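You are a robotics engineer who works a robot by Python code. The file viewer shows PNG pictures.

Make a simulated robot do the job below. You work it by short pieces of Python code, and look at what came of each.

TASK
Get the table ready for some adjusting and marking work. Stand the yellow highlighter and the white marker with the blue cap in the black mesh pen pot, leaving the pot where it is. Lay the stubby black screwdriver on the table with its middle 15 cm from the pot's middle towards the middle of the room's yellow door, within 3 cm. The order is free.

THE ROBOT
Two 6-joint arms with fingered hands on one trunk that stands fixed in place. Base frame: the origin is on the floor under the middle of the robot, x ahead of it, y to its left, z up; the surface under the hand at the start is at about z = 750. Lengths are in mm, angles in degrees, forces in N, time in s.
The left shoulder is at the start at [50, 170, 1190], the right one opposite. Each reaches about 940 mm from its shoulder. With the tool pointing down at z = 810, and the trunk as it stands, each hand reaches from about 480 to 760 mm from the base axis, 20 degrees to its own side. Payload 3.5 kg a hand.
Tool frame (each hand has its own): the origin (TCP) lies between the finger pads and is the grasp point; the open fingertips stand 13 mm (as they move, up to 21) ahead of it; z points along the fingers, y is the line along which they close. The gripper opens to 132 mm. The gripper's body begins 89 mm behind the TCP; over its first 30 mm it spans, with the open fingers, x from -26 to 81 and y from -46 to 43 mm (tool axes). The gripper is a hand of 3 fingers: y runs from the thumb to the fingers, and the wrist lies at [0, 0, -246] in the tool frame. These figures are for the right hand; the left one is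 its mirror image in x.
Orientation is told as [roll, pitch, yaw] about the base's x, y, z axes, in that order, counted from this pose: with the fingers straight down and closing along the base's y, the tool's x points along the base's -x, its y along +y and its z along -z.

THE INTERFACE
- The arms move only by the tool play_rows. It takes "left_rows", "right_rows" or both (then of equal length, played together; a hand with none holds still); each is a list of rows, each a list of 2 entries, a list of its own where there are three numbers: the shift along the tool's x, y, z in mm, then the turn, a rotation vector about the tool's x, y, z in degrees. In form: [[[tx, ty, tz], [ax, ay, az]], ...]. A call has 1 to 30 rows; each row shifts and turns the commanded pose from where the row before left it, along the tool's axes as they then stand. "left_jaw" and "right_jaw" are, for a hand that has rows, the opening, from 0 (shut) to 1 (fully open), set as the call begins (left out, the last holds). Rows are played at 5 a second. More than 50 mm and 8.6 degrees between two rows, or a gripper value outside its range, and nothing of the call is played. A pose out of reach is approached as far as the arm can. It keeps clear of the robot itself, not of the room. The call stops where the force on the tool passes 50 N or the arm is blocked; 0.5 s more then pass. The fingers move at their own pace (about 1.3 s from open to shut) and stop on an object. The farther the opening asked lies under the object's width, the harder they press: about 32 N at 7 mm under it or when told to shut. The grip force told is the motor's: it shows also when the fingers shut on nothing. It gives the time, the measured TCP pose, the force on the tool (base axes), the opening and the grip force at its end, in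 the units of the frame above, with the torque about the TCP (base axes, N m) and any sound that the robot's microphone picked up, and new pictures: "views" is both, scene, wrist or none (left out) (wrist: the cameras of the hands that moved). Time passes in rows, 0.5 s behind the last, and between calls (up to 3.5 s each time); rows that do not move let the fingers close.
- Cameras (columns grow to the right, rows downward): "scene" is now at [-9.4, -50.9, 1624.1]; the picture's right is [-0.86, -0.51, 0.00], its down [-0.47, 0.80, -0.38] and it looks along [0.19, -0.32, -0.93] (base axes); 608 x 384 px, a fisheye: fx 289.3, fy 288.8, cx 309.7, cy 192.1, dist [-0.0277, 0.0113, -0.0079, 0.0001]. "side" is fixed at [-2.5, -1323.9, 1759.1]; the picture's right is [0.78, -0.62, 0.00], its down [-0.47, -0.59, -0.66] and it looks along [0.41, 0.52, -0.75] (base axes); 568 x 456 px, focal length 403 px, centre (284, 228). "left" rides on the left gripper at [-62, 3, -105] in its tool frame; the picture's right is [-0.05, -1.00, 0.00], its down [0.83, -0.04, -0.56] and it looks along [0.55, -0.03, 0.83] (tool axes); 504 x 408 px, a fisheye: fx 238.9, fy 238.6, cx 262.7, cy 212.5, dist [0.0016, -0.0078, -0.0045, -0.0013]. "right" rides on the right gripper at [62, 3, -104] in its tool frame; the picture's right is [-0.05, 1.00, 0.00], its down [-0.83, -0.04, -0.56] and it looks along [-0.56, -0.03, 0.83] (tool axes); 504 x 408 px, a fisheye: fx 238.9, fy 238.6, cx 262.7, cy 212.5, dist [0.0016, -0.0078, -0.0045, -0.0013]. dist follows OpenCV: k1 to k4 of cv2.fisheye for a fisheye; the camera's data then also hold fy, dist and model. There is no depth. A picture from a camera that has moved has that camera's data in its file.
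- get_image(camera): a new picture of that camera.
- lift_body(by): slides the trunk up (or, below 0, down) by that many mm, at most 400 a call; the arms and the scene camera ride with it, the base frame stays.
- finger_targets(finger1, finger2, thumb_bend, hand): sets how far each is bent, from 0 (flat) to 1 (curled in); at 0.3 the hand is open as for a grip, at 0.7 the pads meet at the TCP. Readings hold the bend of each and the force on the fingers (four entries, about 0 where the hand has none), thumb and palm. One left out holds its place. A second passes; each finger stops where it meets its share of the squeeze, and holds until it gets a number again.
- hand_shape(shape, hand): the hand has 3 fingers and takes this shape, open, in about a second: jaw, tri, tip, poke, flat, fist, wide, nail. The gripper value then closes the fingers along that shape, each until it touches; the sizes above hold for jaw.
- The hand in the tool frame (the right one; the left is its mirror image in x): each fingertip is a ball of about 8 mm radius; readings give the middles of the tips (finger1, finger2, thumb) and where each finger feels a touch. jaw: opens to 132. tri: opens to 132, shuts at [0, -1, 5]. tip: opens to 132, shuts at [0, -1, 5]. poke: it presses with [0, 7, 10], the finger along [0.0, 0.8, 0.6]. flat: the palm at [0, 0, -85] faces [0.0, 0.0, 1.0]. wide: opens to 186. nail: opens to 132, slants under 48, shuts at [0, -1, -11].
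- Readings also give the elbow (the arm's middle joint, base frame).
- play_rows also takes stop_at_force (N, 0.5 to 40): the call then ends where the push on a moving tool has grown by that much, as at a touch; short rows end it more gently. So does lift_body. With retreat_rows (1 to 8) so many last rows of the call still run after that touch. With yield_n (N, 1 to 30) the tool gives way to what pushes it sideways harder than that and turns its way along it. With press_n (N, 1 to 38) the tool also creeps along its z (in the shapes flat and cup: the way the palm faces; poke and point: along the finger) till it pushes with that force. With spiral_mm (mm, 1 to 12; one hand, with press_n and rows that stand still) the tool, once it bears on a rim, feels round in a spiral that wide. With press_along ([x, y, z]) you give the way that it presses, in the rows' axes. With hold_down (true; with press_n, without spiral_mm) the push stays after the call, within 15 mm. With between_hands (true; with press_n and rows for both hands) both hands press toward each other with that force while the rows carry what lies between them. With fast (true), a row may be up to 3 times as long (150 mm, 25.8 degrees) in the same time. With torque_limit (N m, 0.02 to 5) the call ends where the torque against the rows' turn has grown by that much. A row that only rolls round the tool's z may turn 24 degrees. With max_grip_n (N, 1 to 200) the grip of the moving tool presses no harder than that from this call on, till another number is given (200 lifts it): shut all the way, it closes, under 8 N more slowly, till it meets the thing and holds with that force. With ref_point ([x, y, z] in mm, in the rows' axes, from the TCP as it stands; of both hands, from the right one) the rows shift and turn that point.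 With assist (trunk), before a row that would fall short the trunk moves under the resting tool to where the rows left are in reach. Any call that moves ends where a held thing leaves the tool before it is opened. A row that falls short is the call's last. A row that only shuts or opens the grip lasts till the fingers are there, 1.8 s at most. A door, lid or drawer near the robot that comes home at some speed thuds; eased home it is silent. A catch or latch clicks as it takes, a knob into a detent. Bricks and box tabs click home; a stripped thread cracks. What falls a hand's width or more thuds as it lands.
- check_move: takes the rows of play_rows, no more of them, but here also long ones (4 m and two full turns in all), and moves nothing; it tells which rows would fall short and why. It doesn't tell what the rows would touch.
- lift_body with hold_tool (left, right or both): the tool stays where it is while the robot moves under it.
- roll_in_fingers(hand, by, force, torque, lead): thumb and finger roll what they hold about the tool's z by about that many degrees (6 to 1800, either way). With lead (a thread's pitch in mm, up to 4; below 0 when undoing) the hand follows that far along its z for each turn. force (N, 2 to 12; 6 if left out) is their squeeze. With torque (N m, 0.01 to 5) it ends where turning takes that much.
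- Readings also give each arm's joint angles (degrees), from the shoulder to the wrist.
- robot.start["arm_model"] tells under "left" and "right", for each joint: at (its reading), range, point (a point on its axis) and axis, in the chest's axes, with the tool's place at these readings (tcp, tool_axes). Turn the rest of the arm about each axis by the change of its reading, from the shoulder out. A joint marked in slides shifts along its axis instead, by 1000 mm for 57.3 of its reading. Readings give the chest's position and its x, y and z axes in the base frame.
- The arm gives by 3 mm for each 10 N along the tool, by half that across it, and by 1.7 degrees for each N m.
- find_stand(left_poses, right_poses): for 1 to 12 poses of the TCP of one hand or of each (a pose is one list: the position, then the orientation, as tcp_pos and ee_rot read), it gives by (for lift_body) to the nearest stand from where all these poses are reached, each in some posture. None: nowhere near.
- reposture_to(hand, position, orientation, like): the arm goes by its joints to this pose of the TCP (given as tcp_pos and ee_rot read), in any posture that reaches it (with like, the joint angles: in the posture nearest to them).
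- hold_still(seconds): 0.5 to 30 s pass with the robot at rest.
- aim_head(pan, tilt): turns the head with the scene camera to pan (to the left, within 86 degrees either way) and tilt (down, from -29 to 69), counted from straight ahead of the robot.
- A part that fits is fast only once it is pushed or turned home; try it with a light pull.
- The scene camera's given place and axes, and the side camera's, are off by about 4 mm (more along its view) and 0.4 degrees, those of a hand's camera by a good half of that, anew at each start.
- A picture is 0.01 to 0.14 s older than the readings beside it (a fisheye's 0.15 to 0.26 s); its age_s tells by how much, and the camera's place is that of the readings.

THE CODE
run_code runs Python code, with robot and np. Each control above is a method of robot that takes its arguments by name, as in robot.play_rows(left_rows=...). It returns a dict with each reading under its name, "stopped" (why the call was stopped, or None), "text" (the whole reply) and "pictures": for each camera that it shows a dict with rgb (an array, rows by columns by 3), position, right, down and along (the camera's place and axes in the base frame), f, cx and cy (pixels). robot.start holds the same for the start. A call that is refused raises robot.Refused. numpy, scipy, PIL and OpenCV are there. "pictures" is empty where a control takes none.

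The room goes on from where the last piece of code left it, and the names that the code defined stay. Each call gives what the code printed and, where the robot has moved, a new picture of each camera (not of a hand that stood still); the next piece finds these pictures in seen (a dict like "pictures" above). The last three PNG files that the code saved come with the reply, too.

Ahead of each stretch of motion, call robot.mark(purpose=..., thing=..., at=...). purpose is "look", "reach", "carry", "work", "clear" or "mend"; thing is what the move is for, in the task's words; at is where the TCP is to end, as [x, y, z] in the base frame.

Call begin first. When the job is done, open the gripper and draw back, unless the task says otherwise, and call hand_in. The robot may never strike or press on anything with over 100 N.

Request:
begin()

```text
The code runs in /workdir/runs/start0.
time: 0.0
left_tcp_pos: [620.4, -85.9, 1134.1]
left_ee_rot: [0.0, 0.0, 0.0]
left_ft_force: [0.4, 0.1, 0.8]
left_moment: [-0.02, 0.0, 0.02]
left_opening: 131.9
left_gripper_force: 0.0
left_shape: jaw
left_bend: [0.3, 0.3, 0.3]
left_finger forces: [0.0, 0.1, 0.0, 0.0, 0.0, 0.1]
left_fingertips: [[-11.9, 74.1, 4.8], [12.1, 73.9, 4.0], [0.0, -74.8, 4.5]]
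left_joint angles: [-24.2, 107.1, 0.0, 13.3, 0.0, -107.1, 114.2]
left_elbow: [530.2, -45.6, 1352.7]
right_tcp_pos: [434.1, -509.0, 1067.1]
right_ee_rot: [0.0, 0.2, 0.0]
right_ft_force: [0.3, -0.2, -0.4]
right_moment: [0.0, 0.06, -0.03]
right_opening: 131.7
right_gripper_force: 0.0
right_shape: jaw
right_bend: [0.3, 0.3, 0.3]
right_finger forces: [0.1, 0.0, 0.0, 0.0, 0.0, 0.1]
right_fingertips: [[12.3, 73.8, 4.9], [-11.6, 74.0, 5.1], [0.5, -75.2, 4.1]]
right_joint angles: [41.5, 103.7, 0.0, 6.2, 0.0, -103.7, -131.5]
right_elbow: [359.3, -446.4, 1293.0]
trunk travel left (down, up): [-675.0, 35.0]
chest position: [1.7, -0.9, 1188.6]
chest axes: [[1.0, 0.0002, -0.0009], [-0.0002, 1.0, 0.0007], [0.0009, -0.0007, 1.0]]
head pan, tilt: [-59.6, 67.8]
at 0 s; pictures: scene, right, left, side
```

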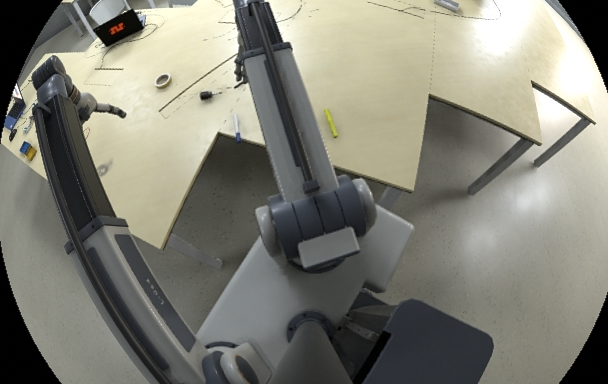

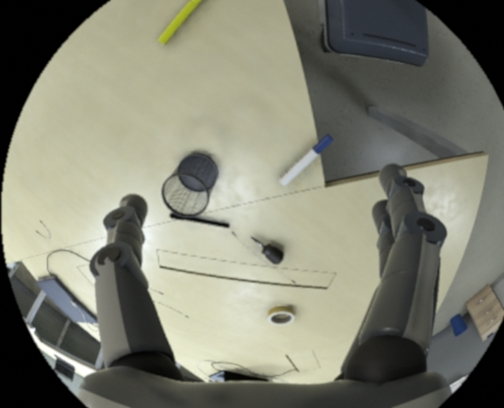

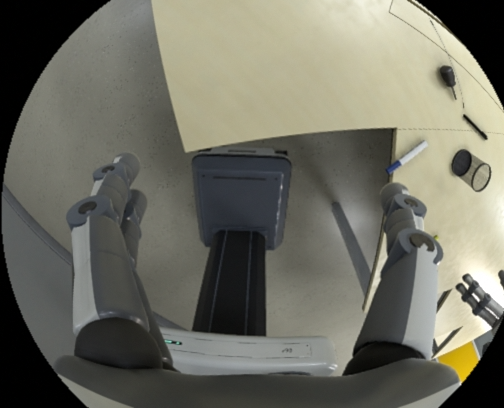

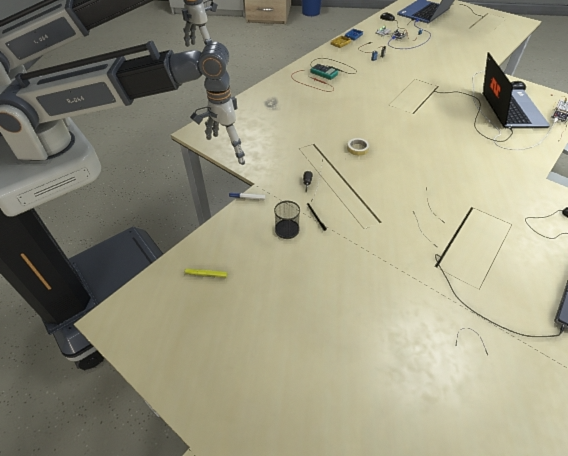

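```python
import numpy as np, cv2, json
from PIL import Image
S=robot.start
print(S.keys())
for k,v in S['pictures'].items():
    print(k,{a:(b if a!='rgb' else b.shape) for a,b in v.items()})
print(S['arm_model'])
def save(p,name,s=2,crop=None):
    im=p['rgb']
    if crop: im=im[crop[1]:crop[3],crop[0]:crop[2]]
    im=cv2.resize(np.ascontiguousarray(im),None,fx=s,fy=s,interpolation=cv2.INTER_CUBIC)
    Image.fromarray(im).save(name)
for k in ['left','right','side']:
    save(S['pictures'][k],k+'.png',3)
```

```text
dict_keys(['stopped', 'text', 'time', 'left_tcp_pos', 'left_ee_rot', 'left_ft_force', 'left_moment', 'left_opening', 'left_gripper_force', 'left_shape', 'left_bend', 'left_finger forces', 'left_fingertips', 'left_joint angles', 'left_elbow', 'right_tcp_pos', 'right_ee_rot', 'right_ft_force', 'right_moment', 'right_opening', 'right_gripper_force', 'right_shape', 'right_bend', 'right_finger forces', 'right_fingertips', 'right_joint angles', 'right_elbow', 'trunk travel left (down, up)', 'chest position', 'chest axes', 'head pan, tilt', 'pictures', 'arm_model'])
scene {'position': array([  -9.4,  -50.9, 1624.1]), 'right': array([-8.627e-01, -5.057e-01,  4.000e-04]), 'down': array([-0.4686,  0.7992, -0.3763]), 'along': array([ 0.19  , -0.3248, -0.9265]), 'f': 289.3, 'cx': 309.7, 'cy': 192.1, 'fy': 288.8, 'dist': array([-0.0277,  0.0113, -0.0079,  0.0001]), 'model': 'fisheye', 'age_s': 0.159, 'rgb': (384, 608, 3)}
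right {'position': array([ 373. , -507.6, 1171.6]), 'right': array([5.070e-02, 9.987e-01, 9.000e-04]), 'down': array([ 0.8312, -0.0427,  0.5543]), 'along': array([ 0.5536, -0.0273, -0.8324]), 'f': 238.9, 'cx': 262.7, 'cy': 212.5, 'fy': 238.6, 'dist': array([ 0.0016, -0.0078, -0.0045, -0.0013]), 'model': 'fisheye', 'age_s': 0.196, 'rgb': (408, 504, 3)}
left {'position': array([ 681.2,  -81.1, 1240.2]), 'right': array([ 5.090e-02, -9.987e-01, -3.000e-04]), 'down': array([-0.8302, -0.0426,  0.5559]), 'along': array([-0.5552, -0.028 , -0.8313]), 'f': 238.9, 'cx': 262.7, 'cy': 212.5, 'fy': 238.6, 'dist': array([ 0.0016, -0.0078, -0.0045, -0.0013]), 'model': 'fisheye', 'age_s': 0.194, 'rgb': (408, 504, 3)}
side {'position': array([   -2.5, -1323.9,  1759.1]), 'right': array([ 0.7807, -0.6249,  0.    ]), 'down': array([-0.4695, -0.5865, -0.66  ]), 'along': array([ 0.4124,  0.5152, -0.7513]), 'f': 402.6, 'cx': 284.0, 'cy': 228.0, 'age_s': 0.099, 'rgb': (456, 568, 3)}
{'left': {'at': [-24.19, 107.1, 0.0, 13.32, 0.01, -107.07, 114.2], 'range': [[-107.0, 107.0], [38.0, 138.0], [0.0, 0.0], [0.0, 16.0], [-164.0, 164.0], [-115.0, 115.0], [-172.0, 172.0]], 'point': [[49.1, 170.8, -129.3], [49.0, 170.9, 0.7], [310.5, 53.5, 89.2], [530.5, -45.3, 163.7], [530.5, -45.3, 163.7], [617.6, -84.5, 193.2], [617.7, -84.5, 128.2]], 'axis': [[-0.0009, 0.0007, 1.0], [-0.4097, -0.9122, 0.0003], [0.0, 0.0, 0.0], [0.8716, -0.3914, 0.2951], [-0.8716, 0.3914, -0.2951], [-0.4098, -0.9122, 0.0006], [-0.0013, 0.0012, 1.0]], 'slides': [False, False, False, True, False, False, False], 'tcp': [618.0, -84.8, -53.1], 'tool_axes': [[-1.0, -0.0001, -0.0013], [-0.0001, 1.0, -0.0012], [0.0013, -0.0012, -1.0]]}, 'right': {'at': [41.46, 103.74, 0.0, 6.16, -0.01, -103.74, -131.48], 'range': [[-107.0, 107.0], [38.0, 138.0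], [0.0, 0.0], [0.0, 16.0], [-164.0, 164.0], [-115.0, 115.0], [-172.0, 172.0]], 'point': [[49.1, -169.2, -129.1], [49.0, -169.1, 0.9], [267.3, -362.0, 72.5], [360.1, -444.0, 103.0], [360.1, -444.0, 103.0], [432.9, -508.3, 126.8], [433.0, -508.4, 61.8]], 'axis': [[0.0009, -0.0007, -1.0], [-0.6621, -0.7494, 0.0], [0.0, 0.0, 0.0], [0.7278, -0.643, 0.2387], [0.7278, -0.643, 0.2387], [-0.6621, -0.7494, 0.0001], [0.0008, -0.0008, -1.0]], 'slides': [False, False, False, True, False, False, False], 'tcp': [433.1, -508.5, -119.5], 'tool_axes': [[-1.0, -0.0003, -0.0008], [-0.0003, 1.0, -0.0008], [0.0008, -0.0008, -1.0]]}}
at 0 s; pictures: left.png, right.png, side.png
```

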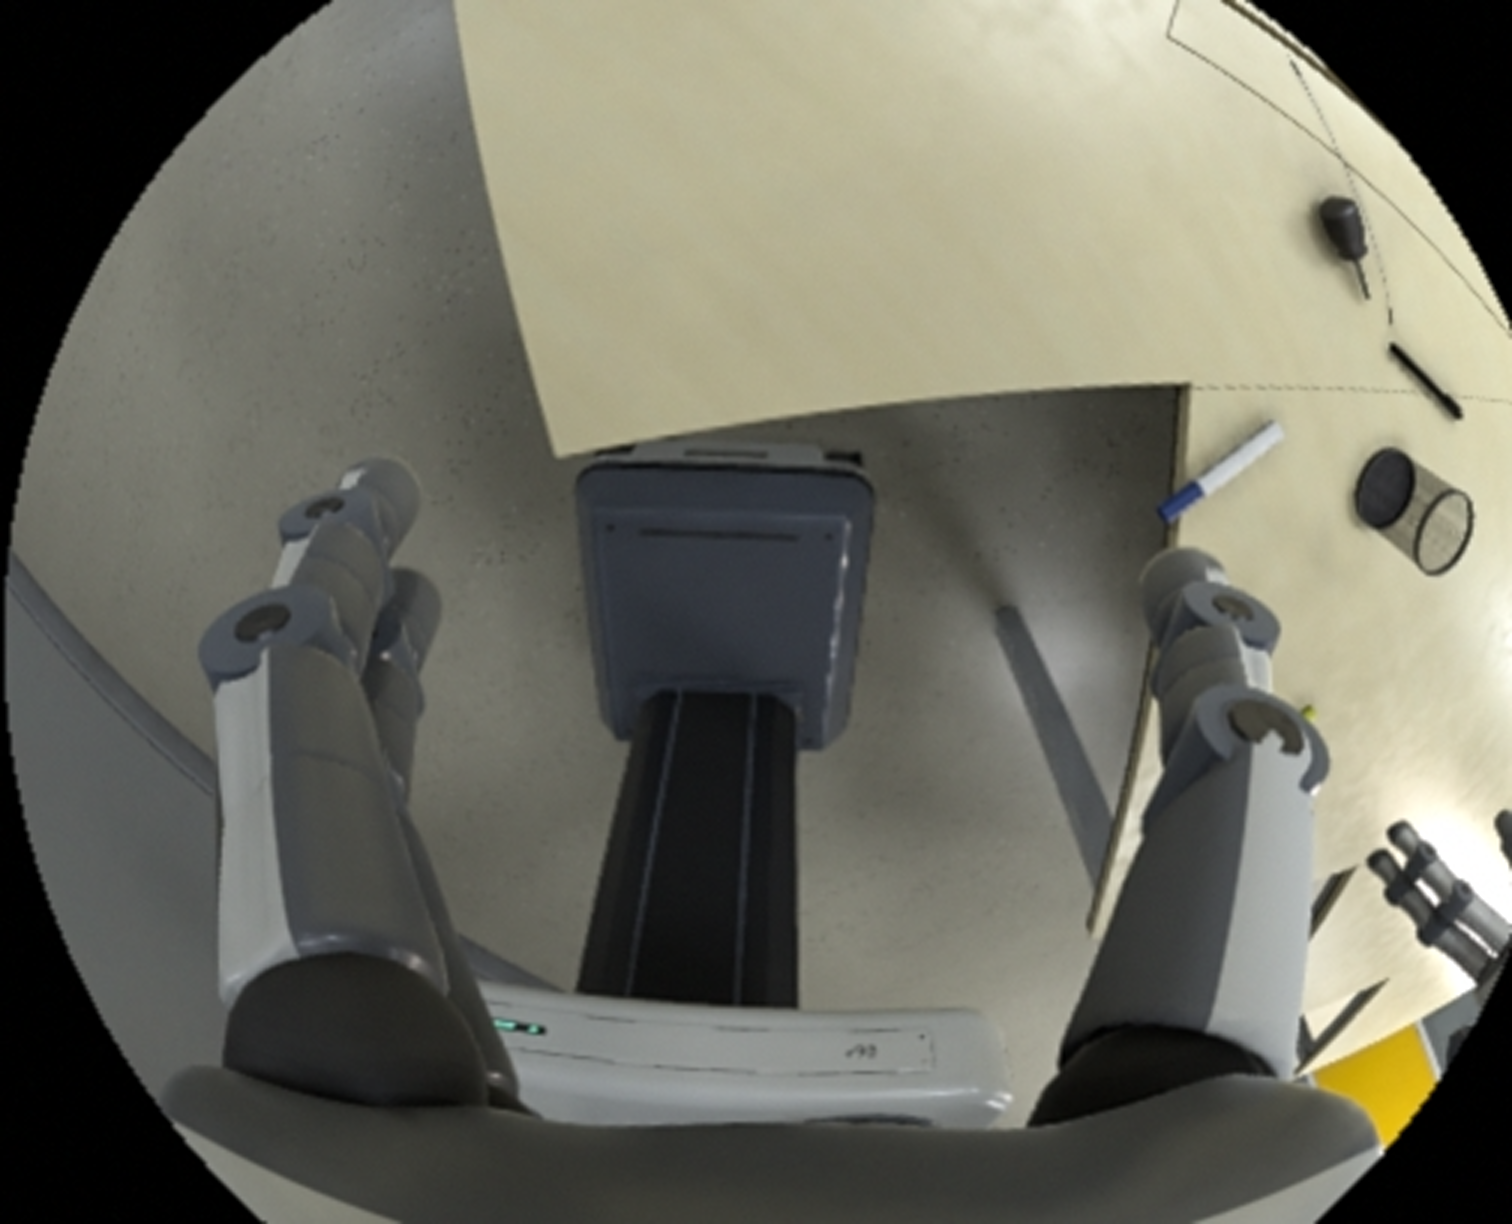

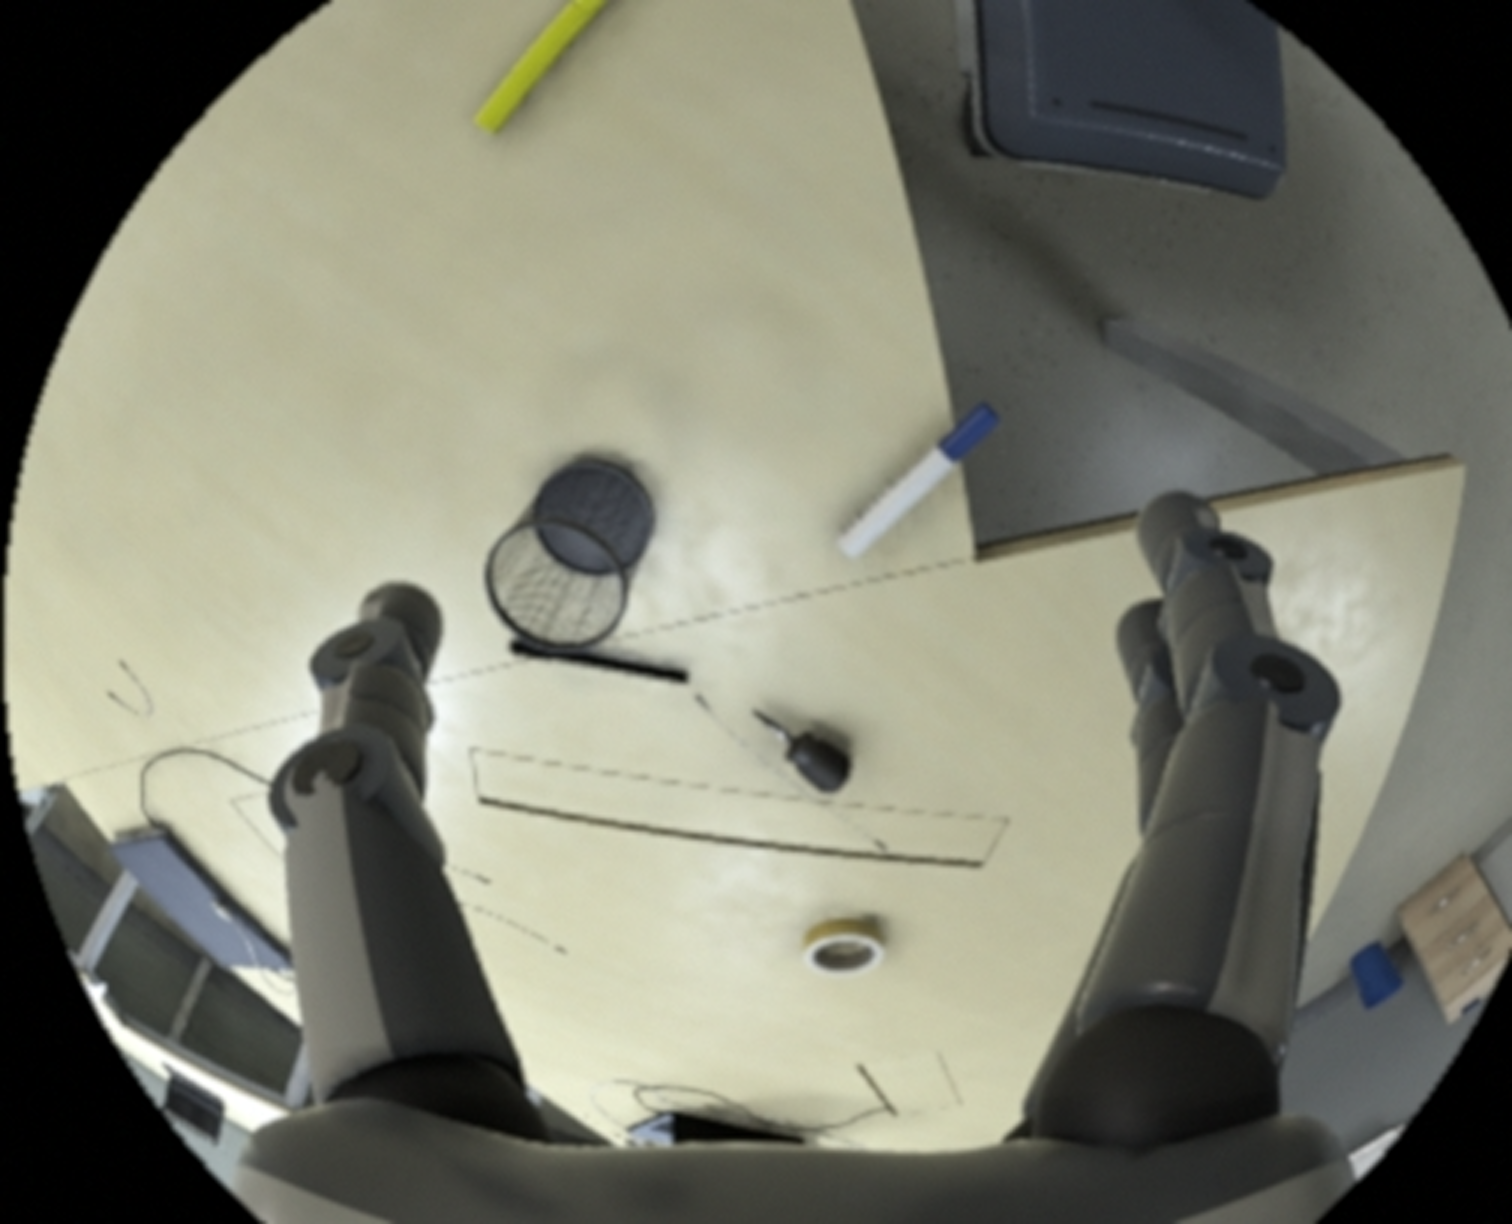

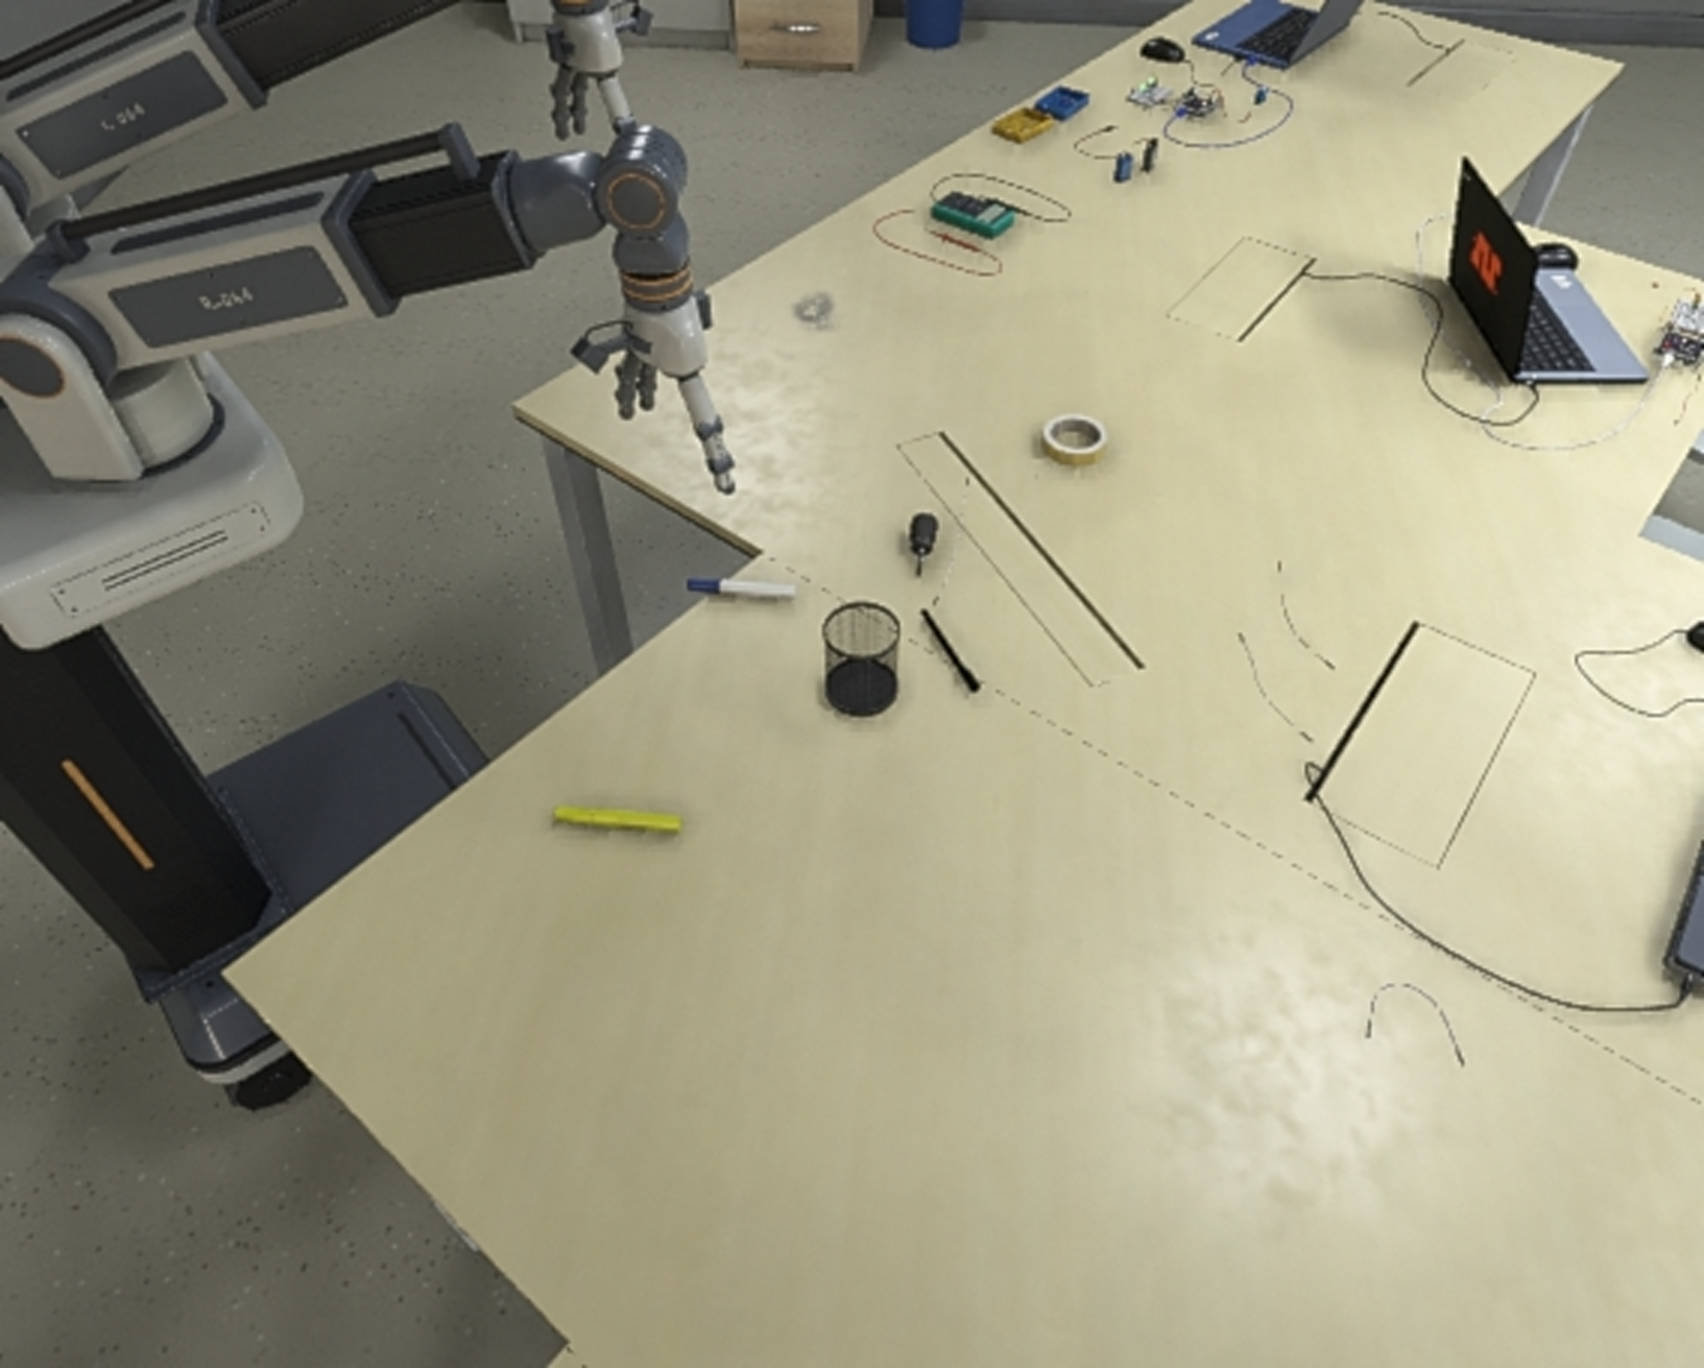

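```python
def ray(p,u,v):
    if p.get('model')=='fisheye':
        x=(u-p['cx'])/p['f']; y=(v-p['cy'])/p['fy']
        td=np.hypot(x,y); k=p['dist']; t=td
        for _ in range(30):
            f=t*(1+k[0]*t**2+k[1]*t**4+k[2]*t**6+k[3]*t**8)-td
            df=1+3*k[0]*t**2+5*k[1]*t**4+7*k[2]*t**6+9*k[3]*t**8
            t-=f/df
        d=np.array([np.sin(t)*x/max(td,1e-9),np.sin(t)*y/max(td,1e-9),np.cos(t)])
    else:
        d=np.array([(u-p['cx'])/p['f'],(v-p['cy'])/p['f'],1.]); d/=np.linalg.norm(d)
    D=d[0]*np.array(p['right'])+d[1]*np.array(p['down'])+d[2]*np.array(p['along'])
    return np.array(p['position'],float),D/np.linalg.norm(D)
def proj(p,P):
    d=np.array(P,float)-p['position']
    c=np.array([d@p['right'],d@p['down'],d@p['along']])
    if p.get('model')=='fisheye':
        r=np.hypot(c[0],c[1]); t=np.arctan2(r,c[2]); k=p['dist']
        td=t*(1+k[0]*t**2+k[1]*t**4+k[2]*t**6+k[3]*t**8)
        return np.array([p['cx']+p['f']*td*c[0]/max(r,1e-9),p['cy']+p['fy']*td*c[1]/max(r,1e-9)])
    return np.array([p['cx']+p['f']*c[0]/c[2],p['cy']+p['f']*c[1]/c[2]])
def onz(p,u,v,z):
    o,d=ray(p,u,v); return o+d*(z-o[2])/d[2]
def tri(obs):
    A=np.zeros((3,3));b=np.zeros(3);R=[ray(*o) for o in obs]
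    for o,d in R:
        M=np.eye(3)-np.outer(d,d);A+=M;b+=M@o
    P=np.linalg.solve(A,b)
    return P,[round(float(np.linalg.norm(np.cross(P-o,d))),1) for o,d in R]
np.set_printoptions(precision=1,suppress=True)
P0=S['pictures']
def q(u,v,s=3,o=(0,0)): return ((u+.5)/s-.5+o[0],(v+.5)/s-.5+o[1])
L,Rr,Sd,Sc=P0['left'],P0['right'],P0['side'],P0['scene']
pts={
'corner':[(L,*q(1189,384)),(Rr,*q(977,560)),(Sd,*q(762,552))],
'mk cap':[(L,*q(1163,515)),(Rr,*q(992,411)),(Sd,*q(688,584))],
'mk end':[(L,*q(1279,428)),(Rr,*q(846,548)),(Sd,*q(795,591))],
'pot base':[(L,*q(1384,489)),(Rr,*q(594,515)),(Sd,*q(861,686))],
'pot rim':[(L,*q(1444,531)),(Rr,*q(557,584)),(Sd,*q(861,628))],
'sd tip':[(L,*q(1368,298)),(Rr,*q(756,712)),(Sd,*q(919,575))],
'sd handle':[(L,*q(1343,228)),(Rr,*q(820,762)),(Sd,*q(924,533))],
'hl end':[(Rr,*q(484,126)),(Sd,*q(680,825))],
'pen a':[(L,*q(1392,347)),(Rr,*q(688,678)),(Sd,*q(925,611))],
'pen b':[(L,*q(1460,415)),(Rr,*q(512,647)),(Sd,*q(977,688))],
'tcorner':[(L,*q(556,458)),(Rr,*q(1464,462)),(Sd,*q(514,406))],
}
for k,v in pts.items():
    print(k,*tri(v),[onz(*o,758) for o in v])
print('hl cap',onz(Sd,*q(555,815),758))
print('table corner',onz(Sd,*q(222,972),750),onz(Sc,414,191,750))
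for uv in [(1315,1075),(1418,1020),(1437,1075),(1380,1140)]:
    o,d=ray(L,*q(*uv)); print(uv,d*100,onz(L,*q(*uv),0))
save(Sc,'scene.png',3)
save(L,'l2.png',8,(400,290,504,408))
```

```text
corner [ 600.1 -390.1  746.9] [0.6, 2.1, 1.6] [array([ 602.5, -383.3,  758. ]), array([ 591.9, -393.6,  758. ]), array([ 595.4, -399.2,  758. ])]
mk cap [ 492.1 -390.2  757.5] [0.8, 2.3, 1.7] [array([ 493.2, -389.8,  758. ]), array([ 489.6, -390.7,  758. ]), array([ 493.7, -389.7,  758. ])]
mk end [ 583.  -481.   758.8] [1.1, 3.1, 2.2] [array([ 583.9, -482. ,  758. ]), array([ 579.9, -481. ,  758. ]), array([ 586. , -478.8,  758. ])]
pot base [ 551.7 -642.7  754.2] [0.7, 3.4, 3.0] [array([ 553.4, -637.7,  758. ]), array([ 546.4, -641.4,  758. ]), array([ 553. , -644.1,  758. ])]
pot rim [ 552.9 -641.8  844.5] [1.5, 3.8, 2.8] [array([ 526.8, -764. ,  758. ]), array([ 595.2, -677.4,  758. ]), array([ 608.8, -575. ,  758. ])]
sd tip [ 716.3 -550.1  757.6] [0.7, 2.6, 2.0] [array([ 716.5, -550.7,  758. ]), array([ 712.8, -549.2,  758. ]), array([ 718.5, -549.8,  758. ])]
sd handle [ 764.7 -502.8  763.9] [0.3, 2.5, 2.6] [array([ 765.5, -508.2,  758. ]), array([ 766.9, -502.7,  758. ]), array([ 772.6, -496.5,  758. ])]
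hl end [ 293.4 -675.3  759.7] [1.4, 1.4] [array([ 291.8, -675.5,  758. ]), array([ 295.2, -674.8,  758. ])]
pen a [ 684.1 -597.9  754.3] [0.5, 2.2, 2.3] [array([ 683.7, -594.4,  758. ]), array([ 678.7, -596.1,  758. ]), array([ 684.3, -600.2,  758. ])]
pen b [ 649.  -726.5  757.2] [0.8, 2.8, 2.0] [array([ 649.7, -726.3,  758. ]), array([ 645.1, -725.2,  758. ]), array([ 650.8, -726.1,  758. ])]
tcorner [504.8  83.1 743.1] [2.4, 4.6, 6.6] [array([508.6,  80.2, 758. ]), array([496.2,  64.9, 758. ]), array([501.9,  57.1, 758. ])]
hl cap [ 203.5 -585.9  758. ]
table corner [-121.4 -543.5  750. ] [-136.6 -541.8  750. ]
(1315, 1075) [-72.  -66.9 -18.3] [-4207.5 -4621.6     0. ]
(1418, 1020) [-61.5 -77.  -17. ] [-3798.6 -5696.9     0. ]
(1437, 1075) [-62.3 -77.7  -8.7] [ -8182.5 -11128.5      0. ]
(1380, 1140) [-69.5 -71.7  -5.2] [-15875.  -17163.1      0. ]
at 0 s; pictures: scene.png, l2.png
```

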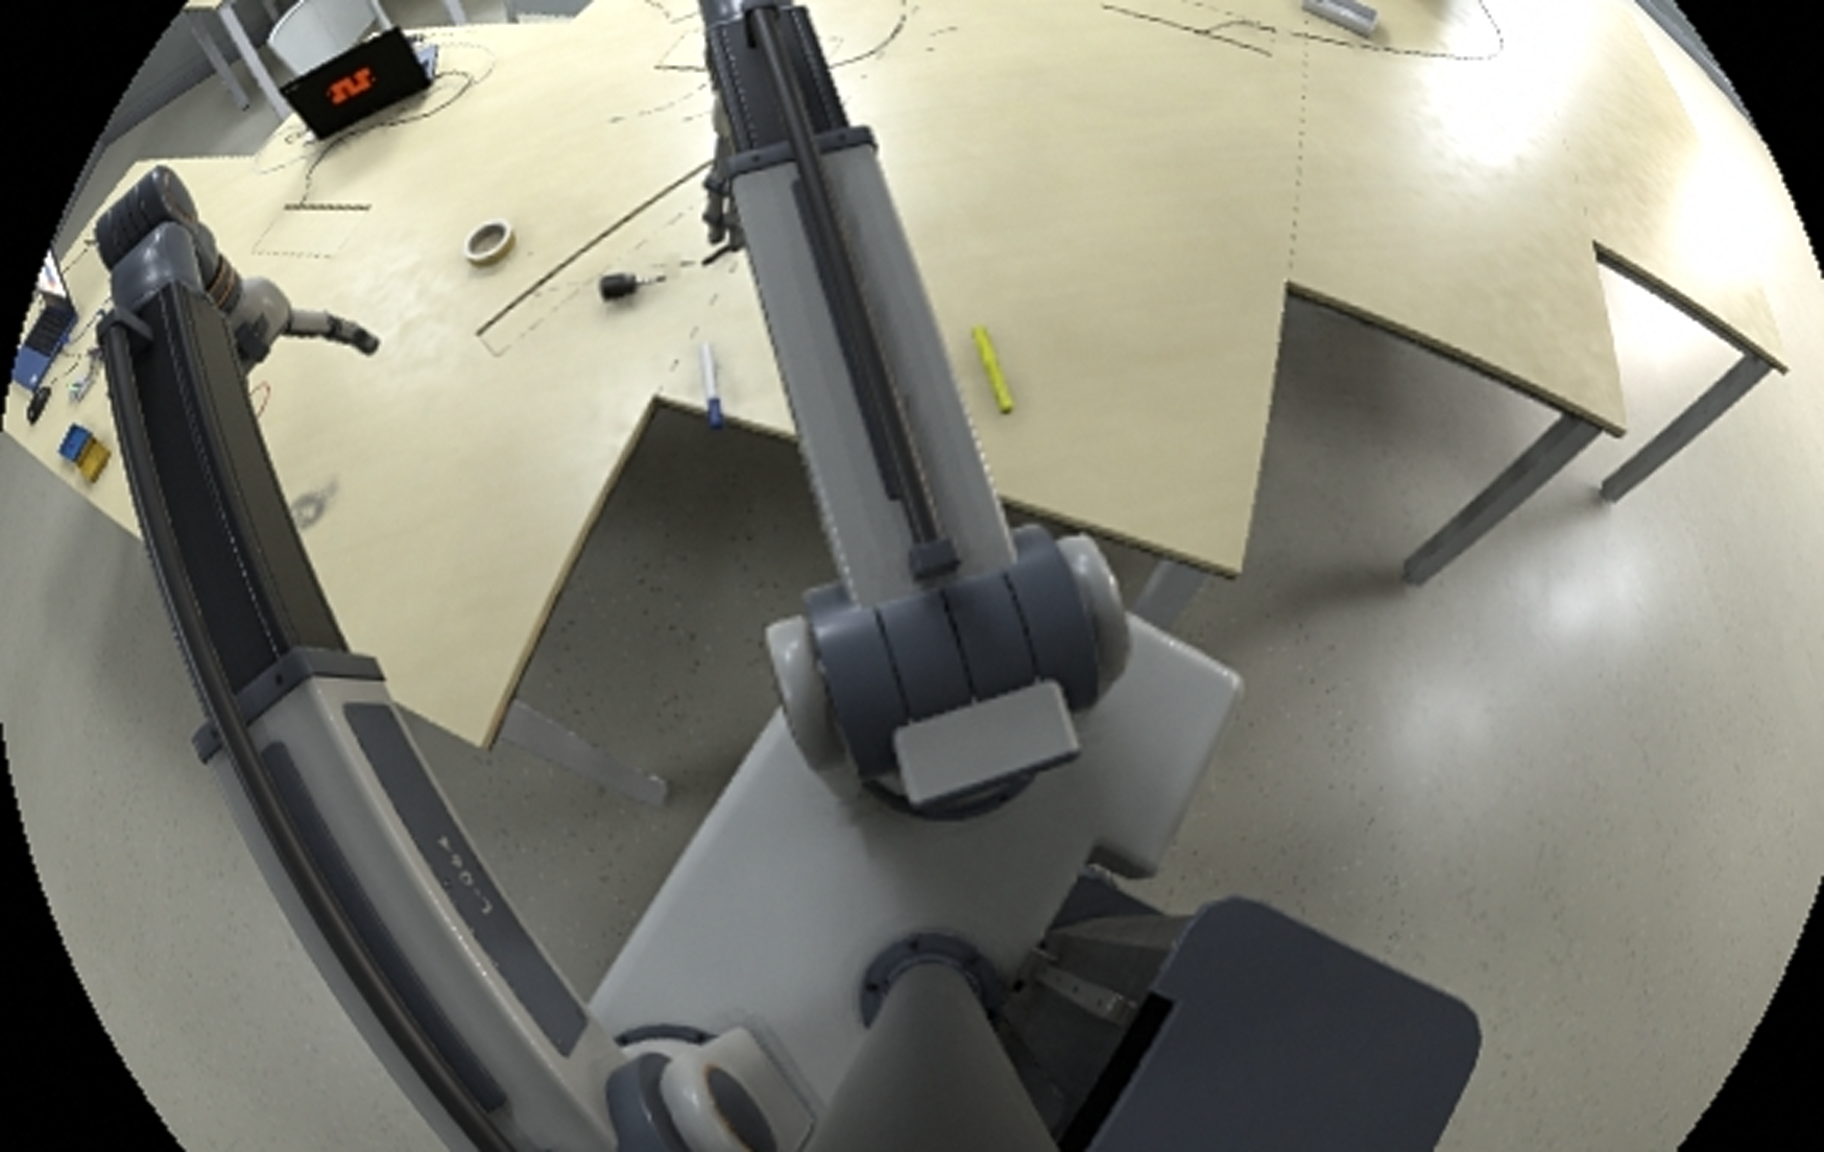

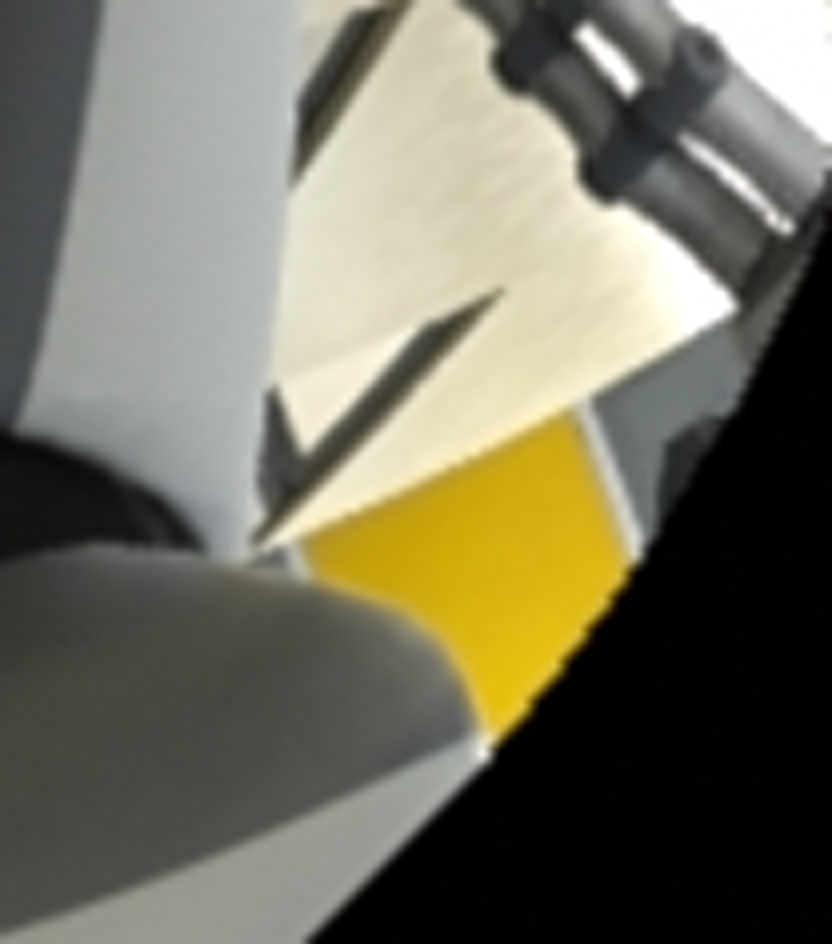

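```python
robot.mark(purpose="look",thing="the room's yellow door",at=[434.1,-509.0,1067.1])
r=robot.aim_head(pan=-86,tilt=12)
D=r['pictures']['scene']
print({a:b for a,b in D.items() if a!='rgb'})
save(D,'door.png',3)
```

```text
{'position': array([ -31.8,  -95.5, 1704.6]), 'right': array([-1. , -0.1,  0. ]), 'down': array([-0. ,  0.2, -1. ]), 'along': array([ 0.1, -1. , -0.2]), 'f': 289.3, 'cx': 309.7, 'cy': 192.1, 'fy': 288.8, 'dist': array([-0.,  0., -0.,  0.]), 'model': 'fisheye', 'age_s': 0.18}
at 2 s; pictures: scene, side, door.png
```

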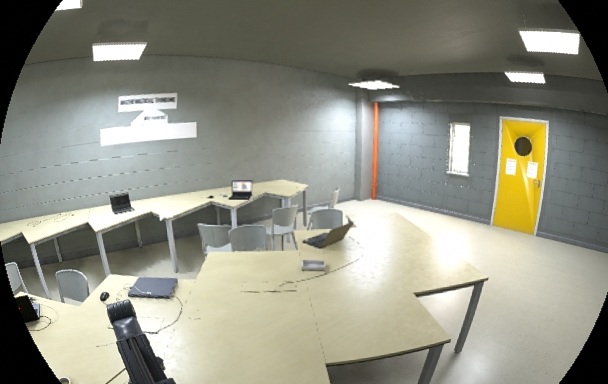

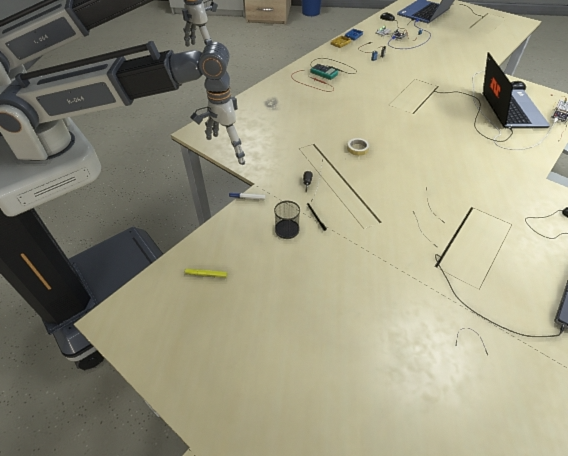

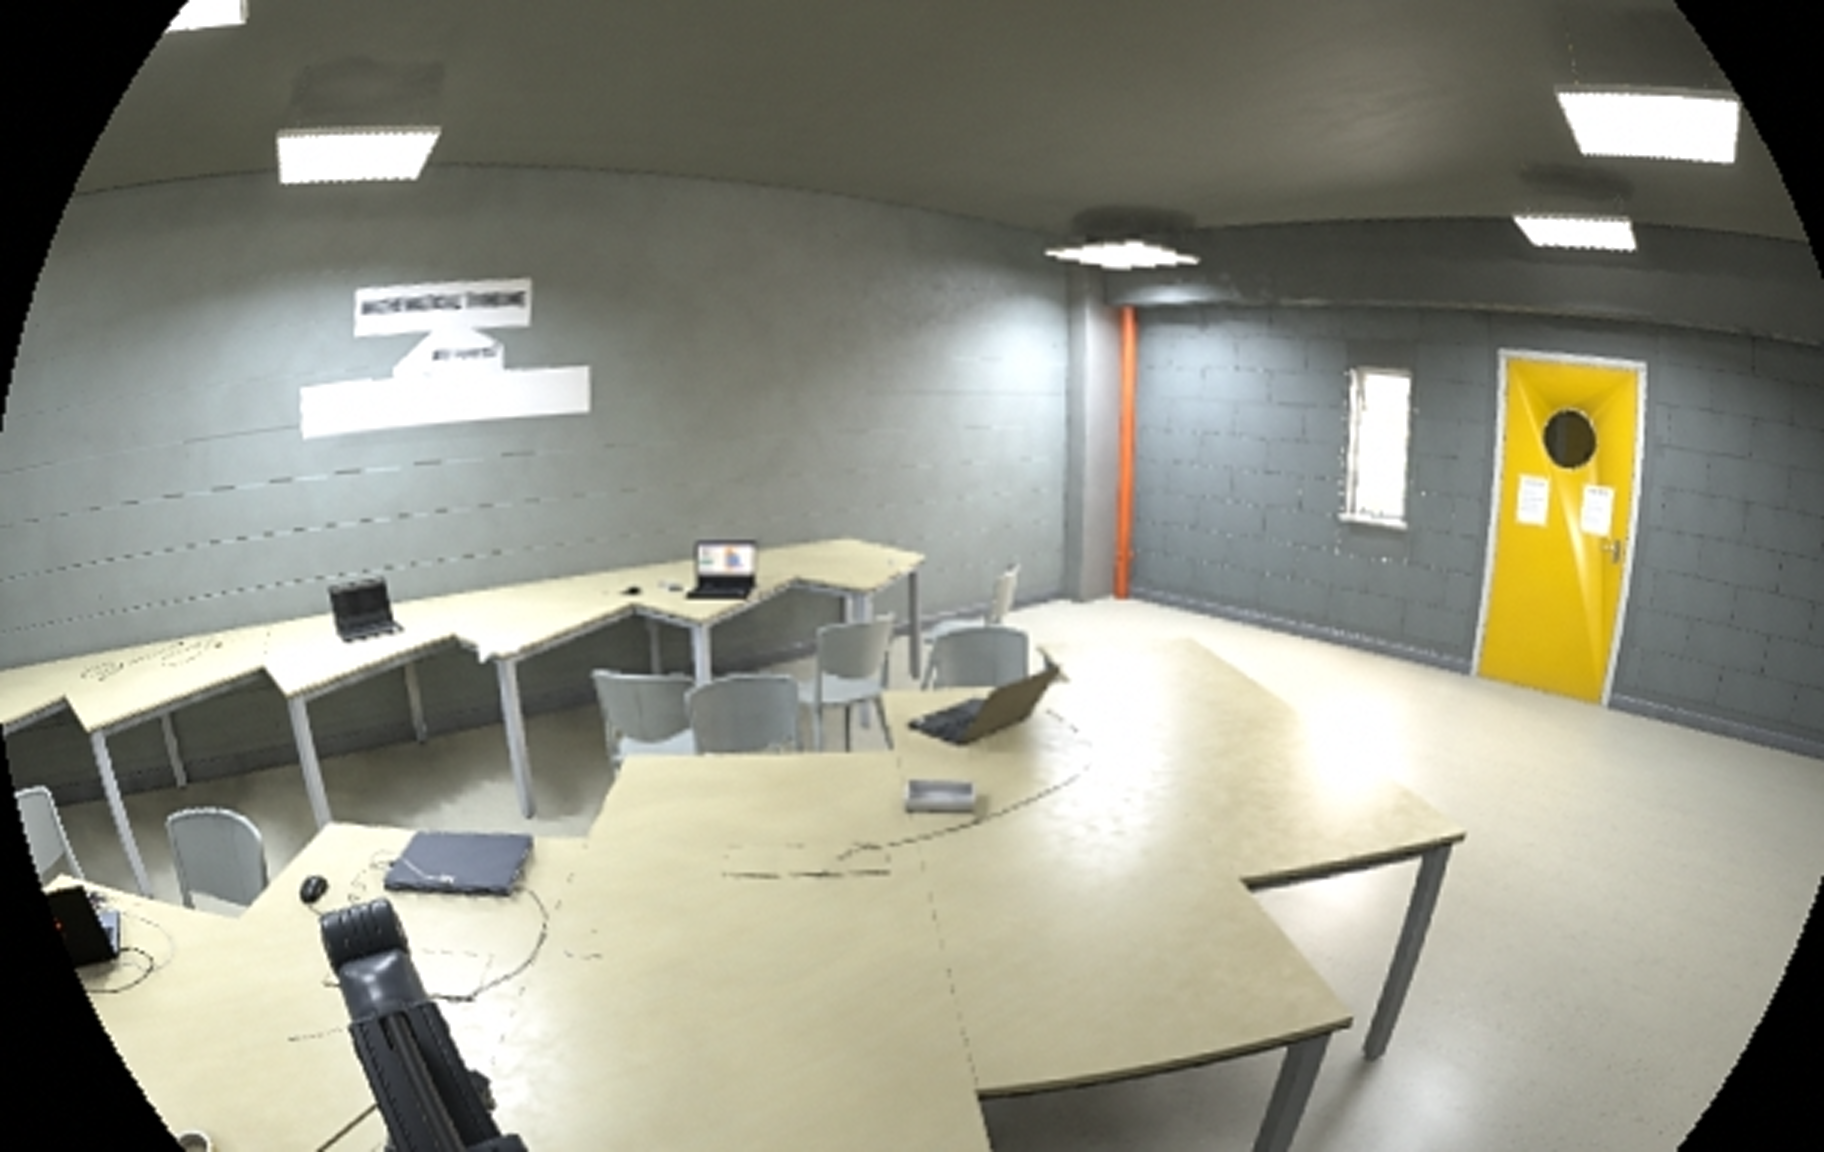

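```python
np.set_printoptions(precision=2,suppress=True)
a=onz(D,*q(1478,676),0); b=onz(D,*q(1601,704),0)
print(a,b,np.linalg.norm(a-b))
door=(a+b)/2
pot=np.array([552.3,-642.3])
u=(door[:2]-pot);u/=np.linalg.norm(u)
print(door,u,np.degrees(np.arctan2(u[1],u[0])),pot+150*u)
print('azimuth from left cam',np.degrees(np.arctan2(*(door[:2]-L['position'][:2])[::-1])))
target=pot+150*u
def avg(cam,n=6):
    ps=[robot.get_image(camera=cam) for _ in range(n)]
    ps=[p['pictures'][cam] if 'pictures' in p else p for p in ps]
    p=dict(ps[-1]); p['rgb']=np.mean([x['rgb'] for x in ps],0).astype(np.uint8); return p
Ra,La,Sa=avg('right'),avg('left'),avg('side')
def crop(p,P,h=30,s=10,gam=1.0):
    c=np.round(proj(p,P)).astype(int); im=cv2.copyMakeBorder(p['rgb'],h,h,h,h,cv2.BORDER_CONSTANT)[c[1]:c[1]+2*h,c[0]:c[0]+2*h]
    im=(255*(im/255.)**gam).astype(np.uint8)
    return cv2.resize(im,None,fx=s,fy=s,interpolation=cv2.INTER_CUBIC),(c[0]-h,c[1]-h)
ims=[crop(p,[750,-517,762],24,12,0.6) for p in (Ra,La,Sa)]
print([i[1] for i in ims])
Image.fromarray(np.hstack([i[0] for i in ims])).save('sd.png')
ims=[crop(p,[552,-642,800],40,7,0.8) for p in (Ra,La,Sa)]
print([i[1] for i in ims])
Image.fromarray(np.hstack([i[0] for i in ims])).save('pot.png')
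```

```text
[-3420.71 -5104.37     0.  ] [-4088.92 -4437.12     0.  ] 944.3184767233826
[-3754.82 -4770.75     0.  ] [-0.72 -0.69] -136.2133680237041 [ 444.01 -746.1 ]
azimuth from left cam -133.40797827609111
[(np.int64(243), np.int64(226)), (np.int64(426), np.int64(59)), (np.int64(283), np.int64(158))]
[(np.int64(153), np.int64(144)), (np.int64(431), np.int64(130)), (np.int64(246), np.int64(180))]
at 2 s; pictures: sd.png, pot.png
```

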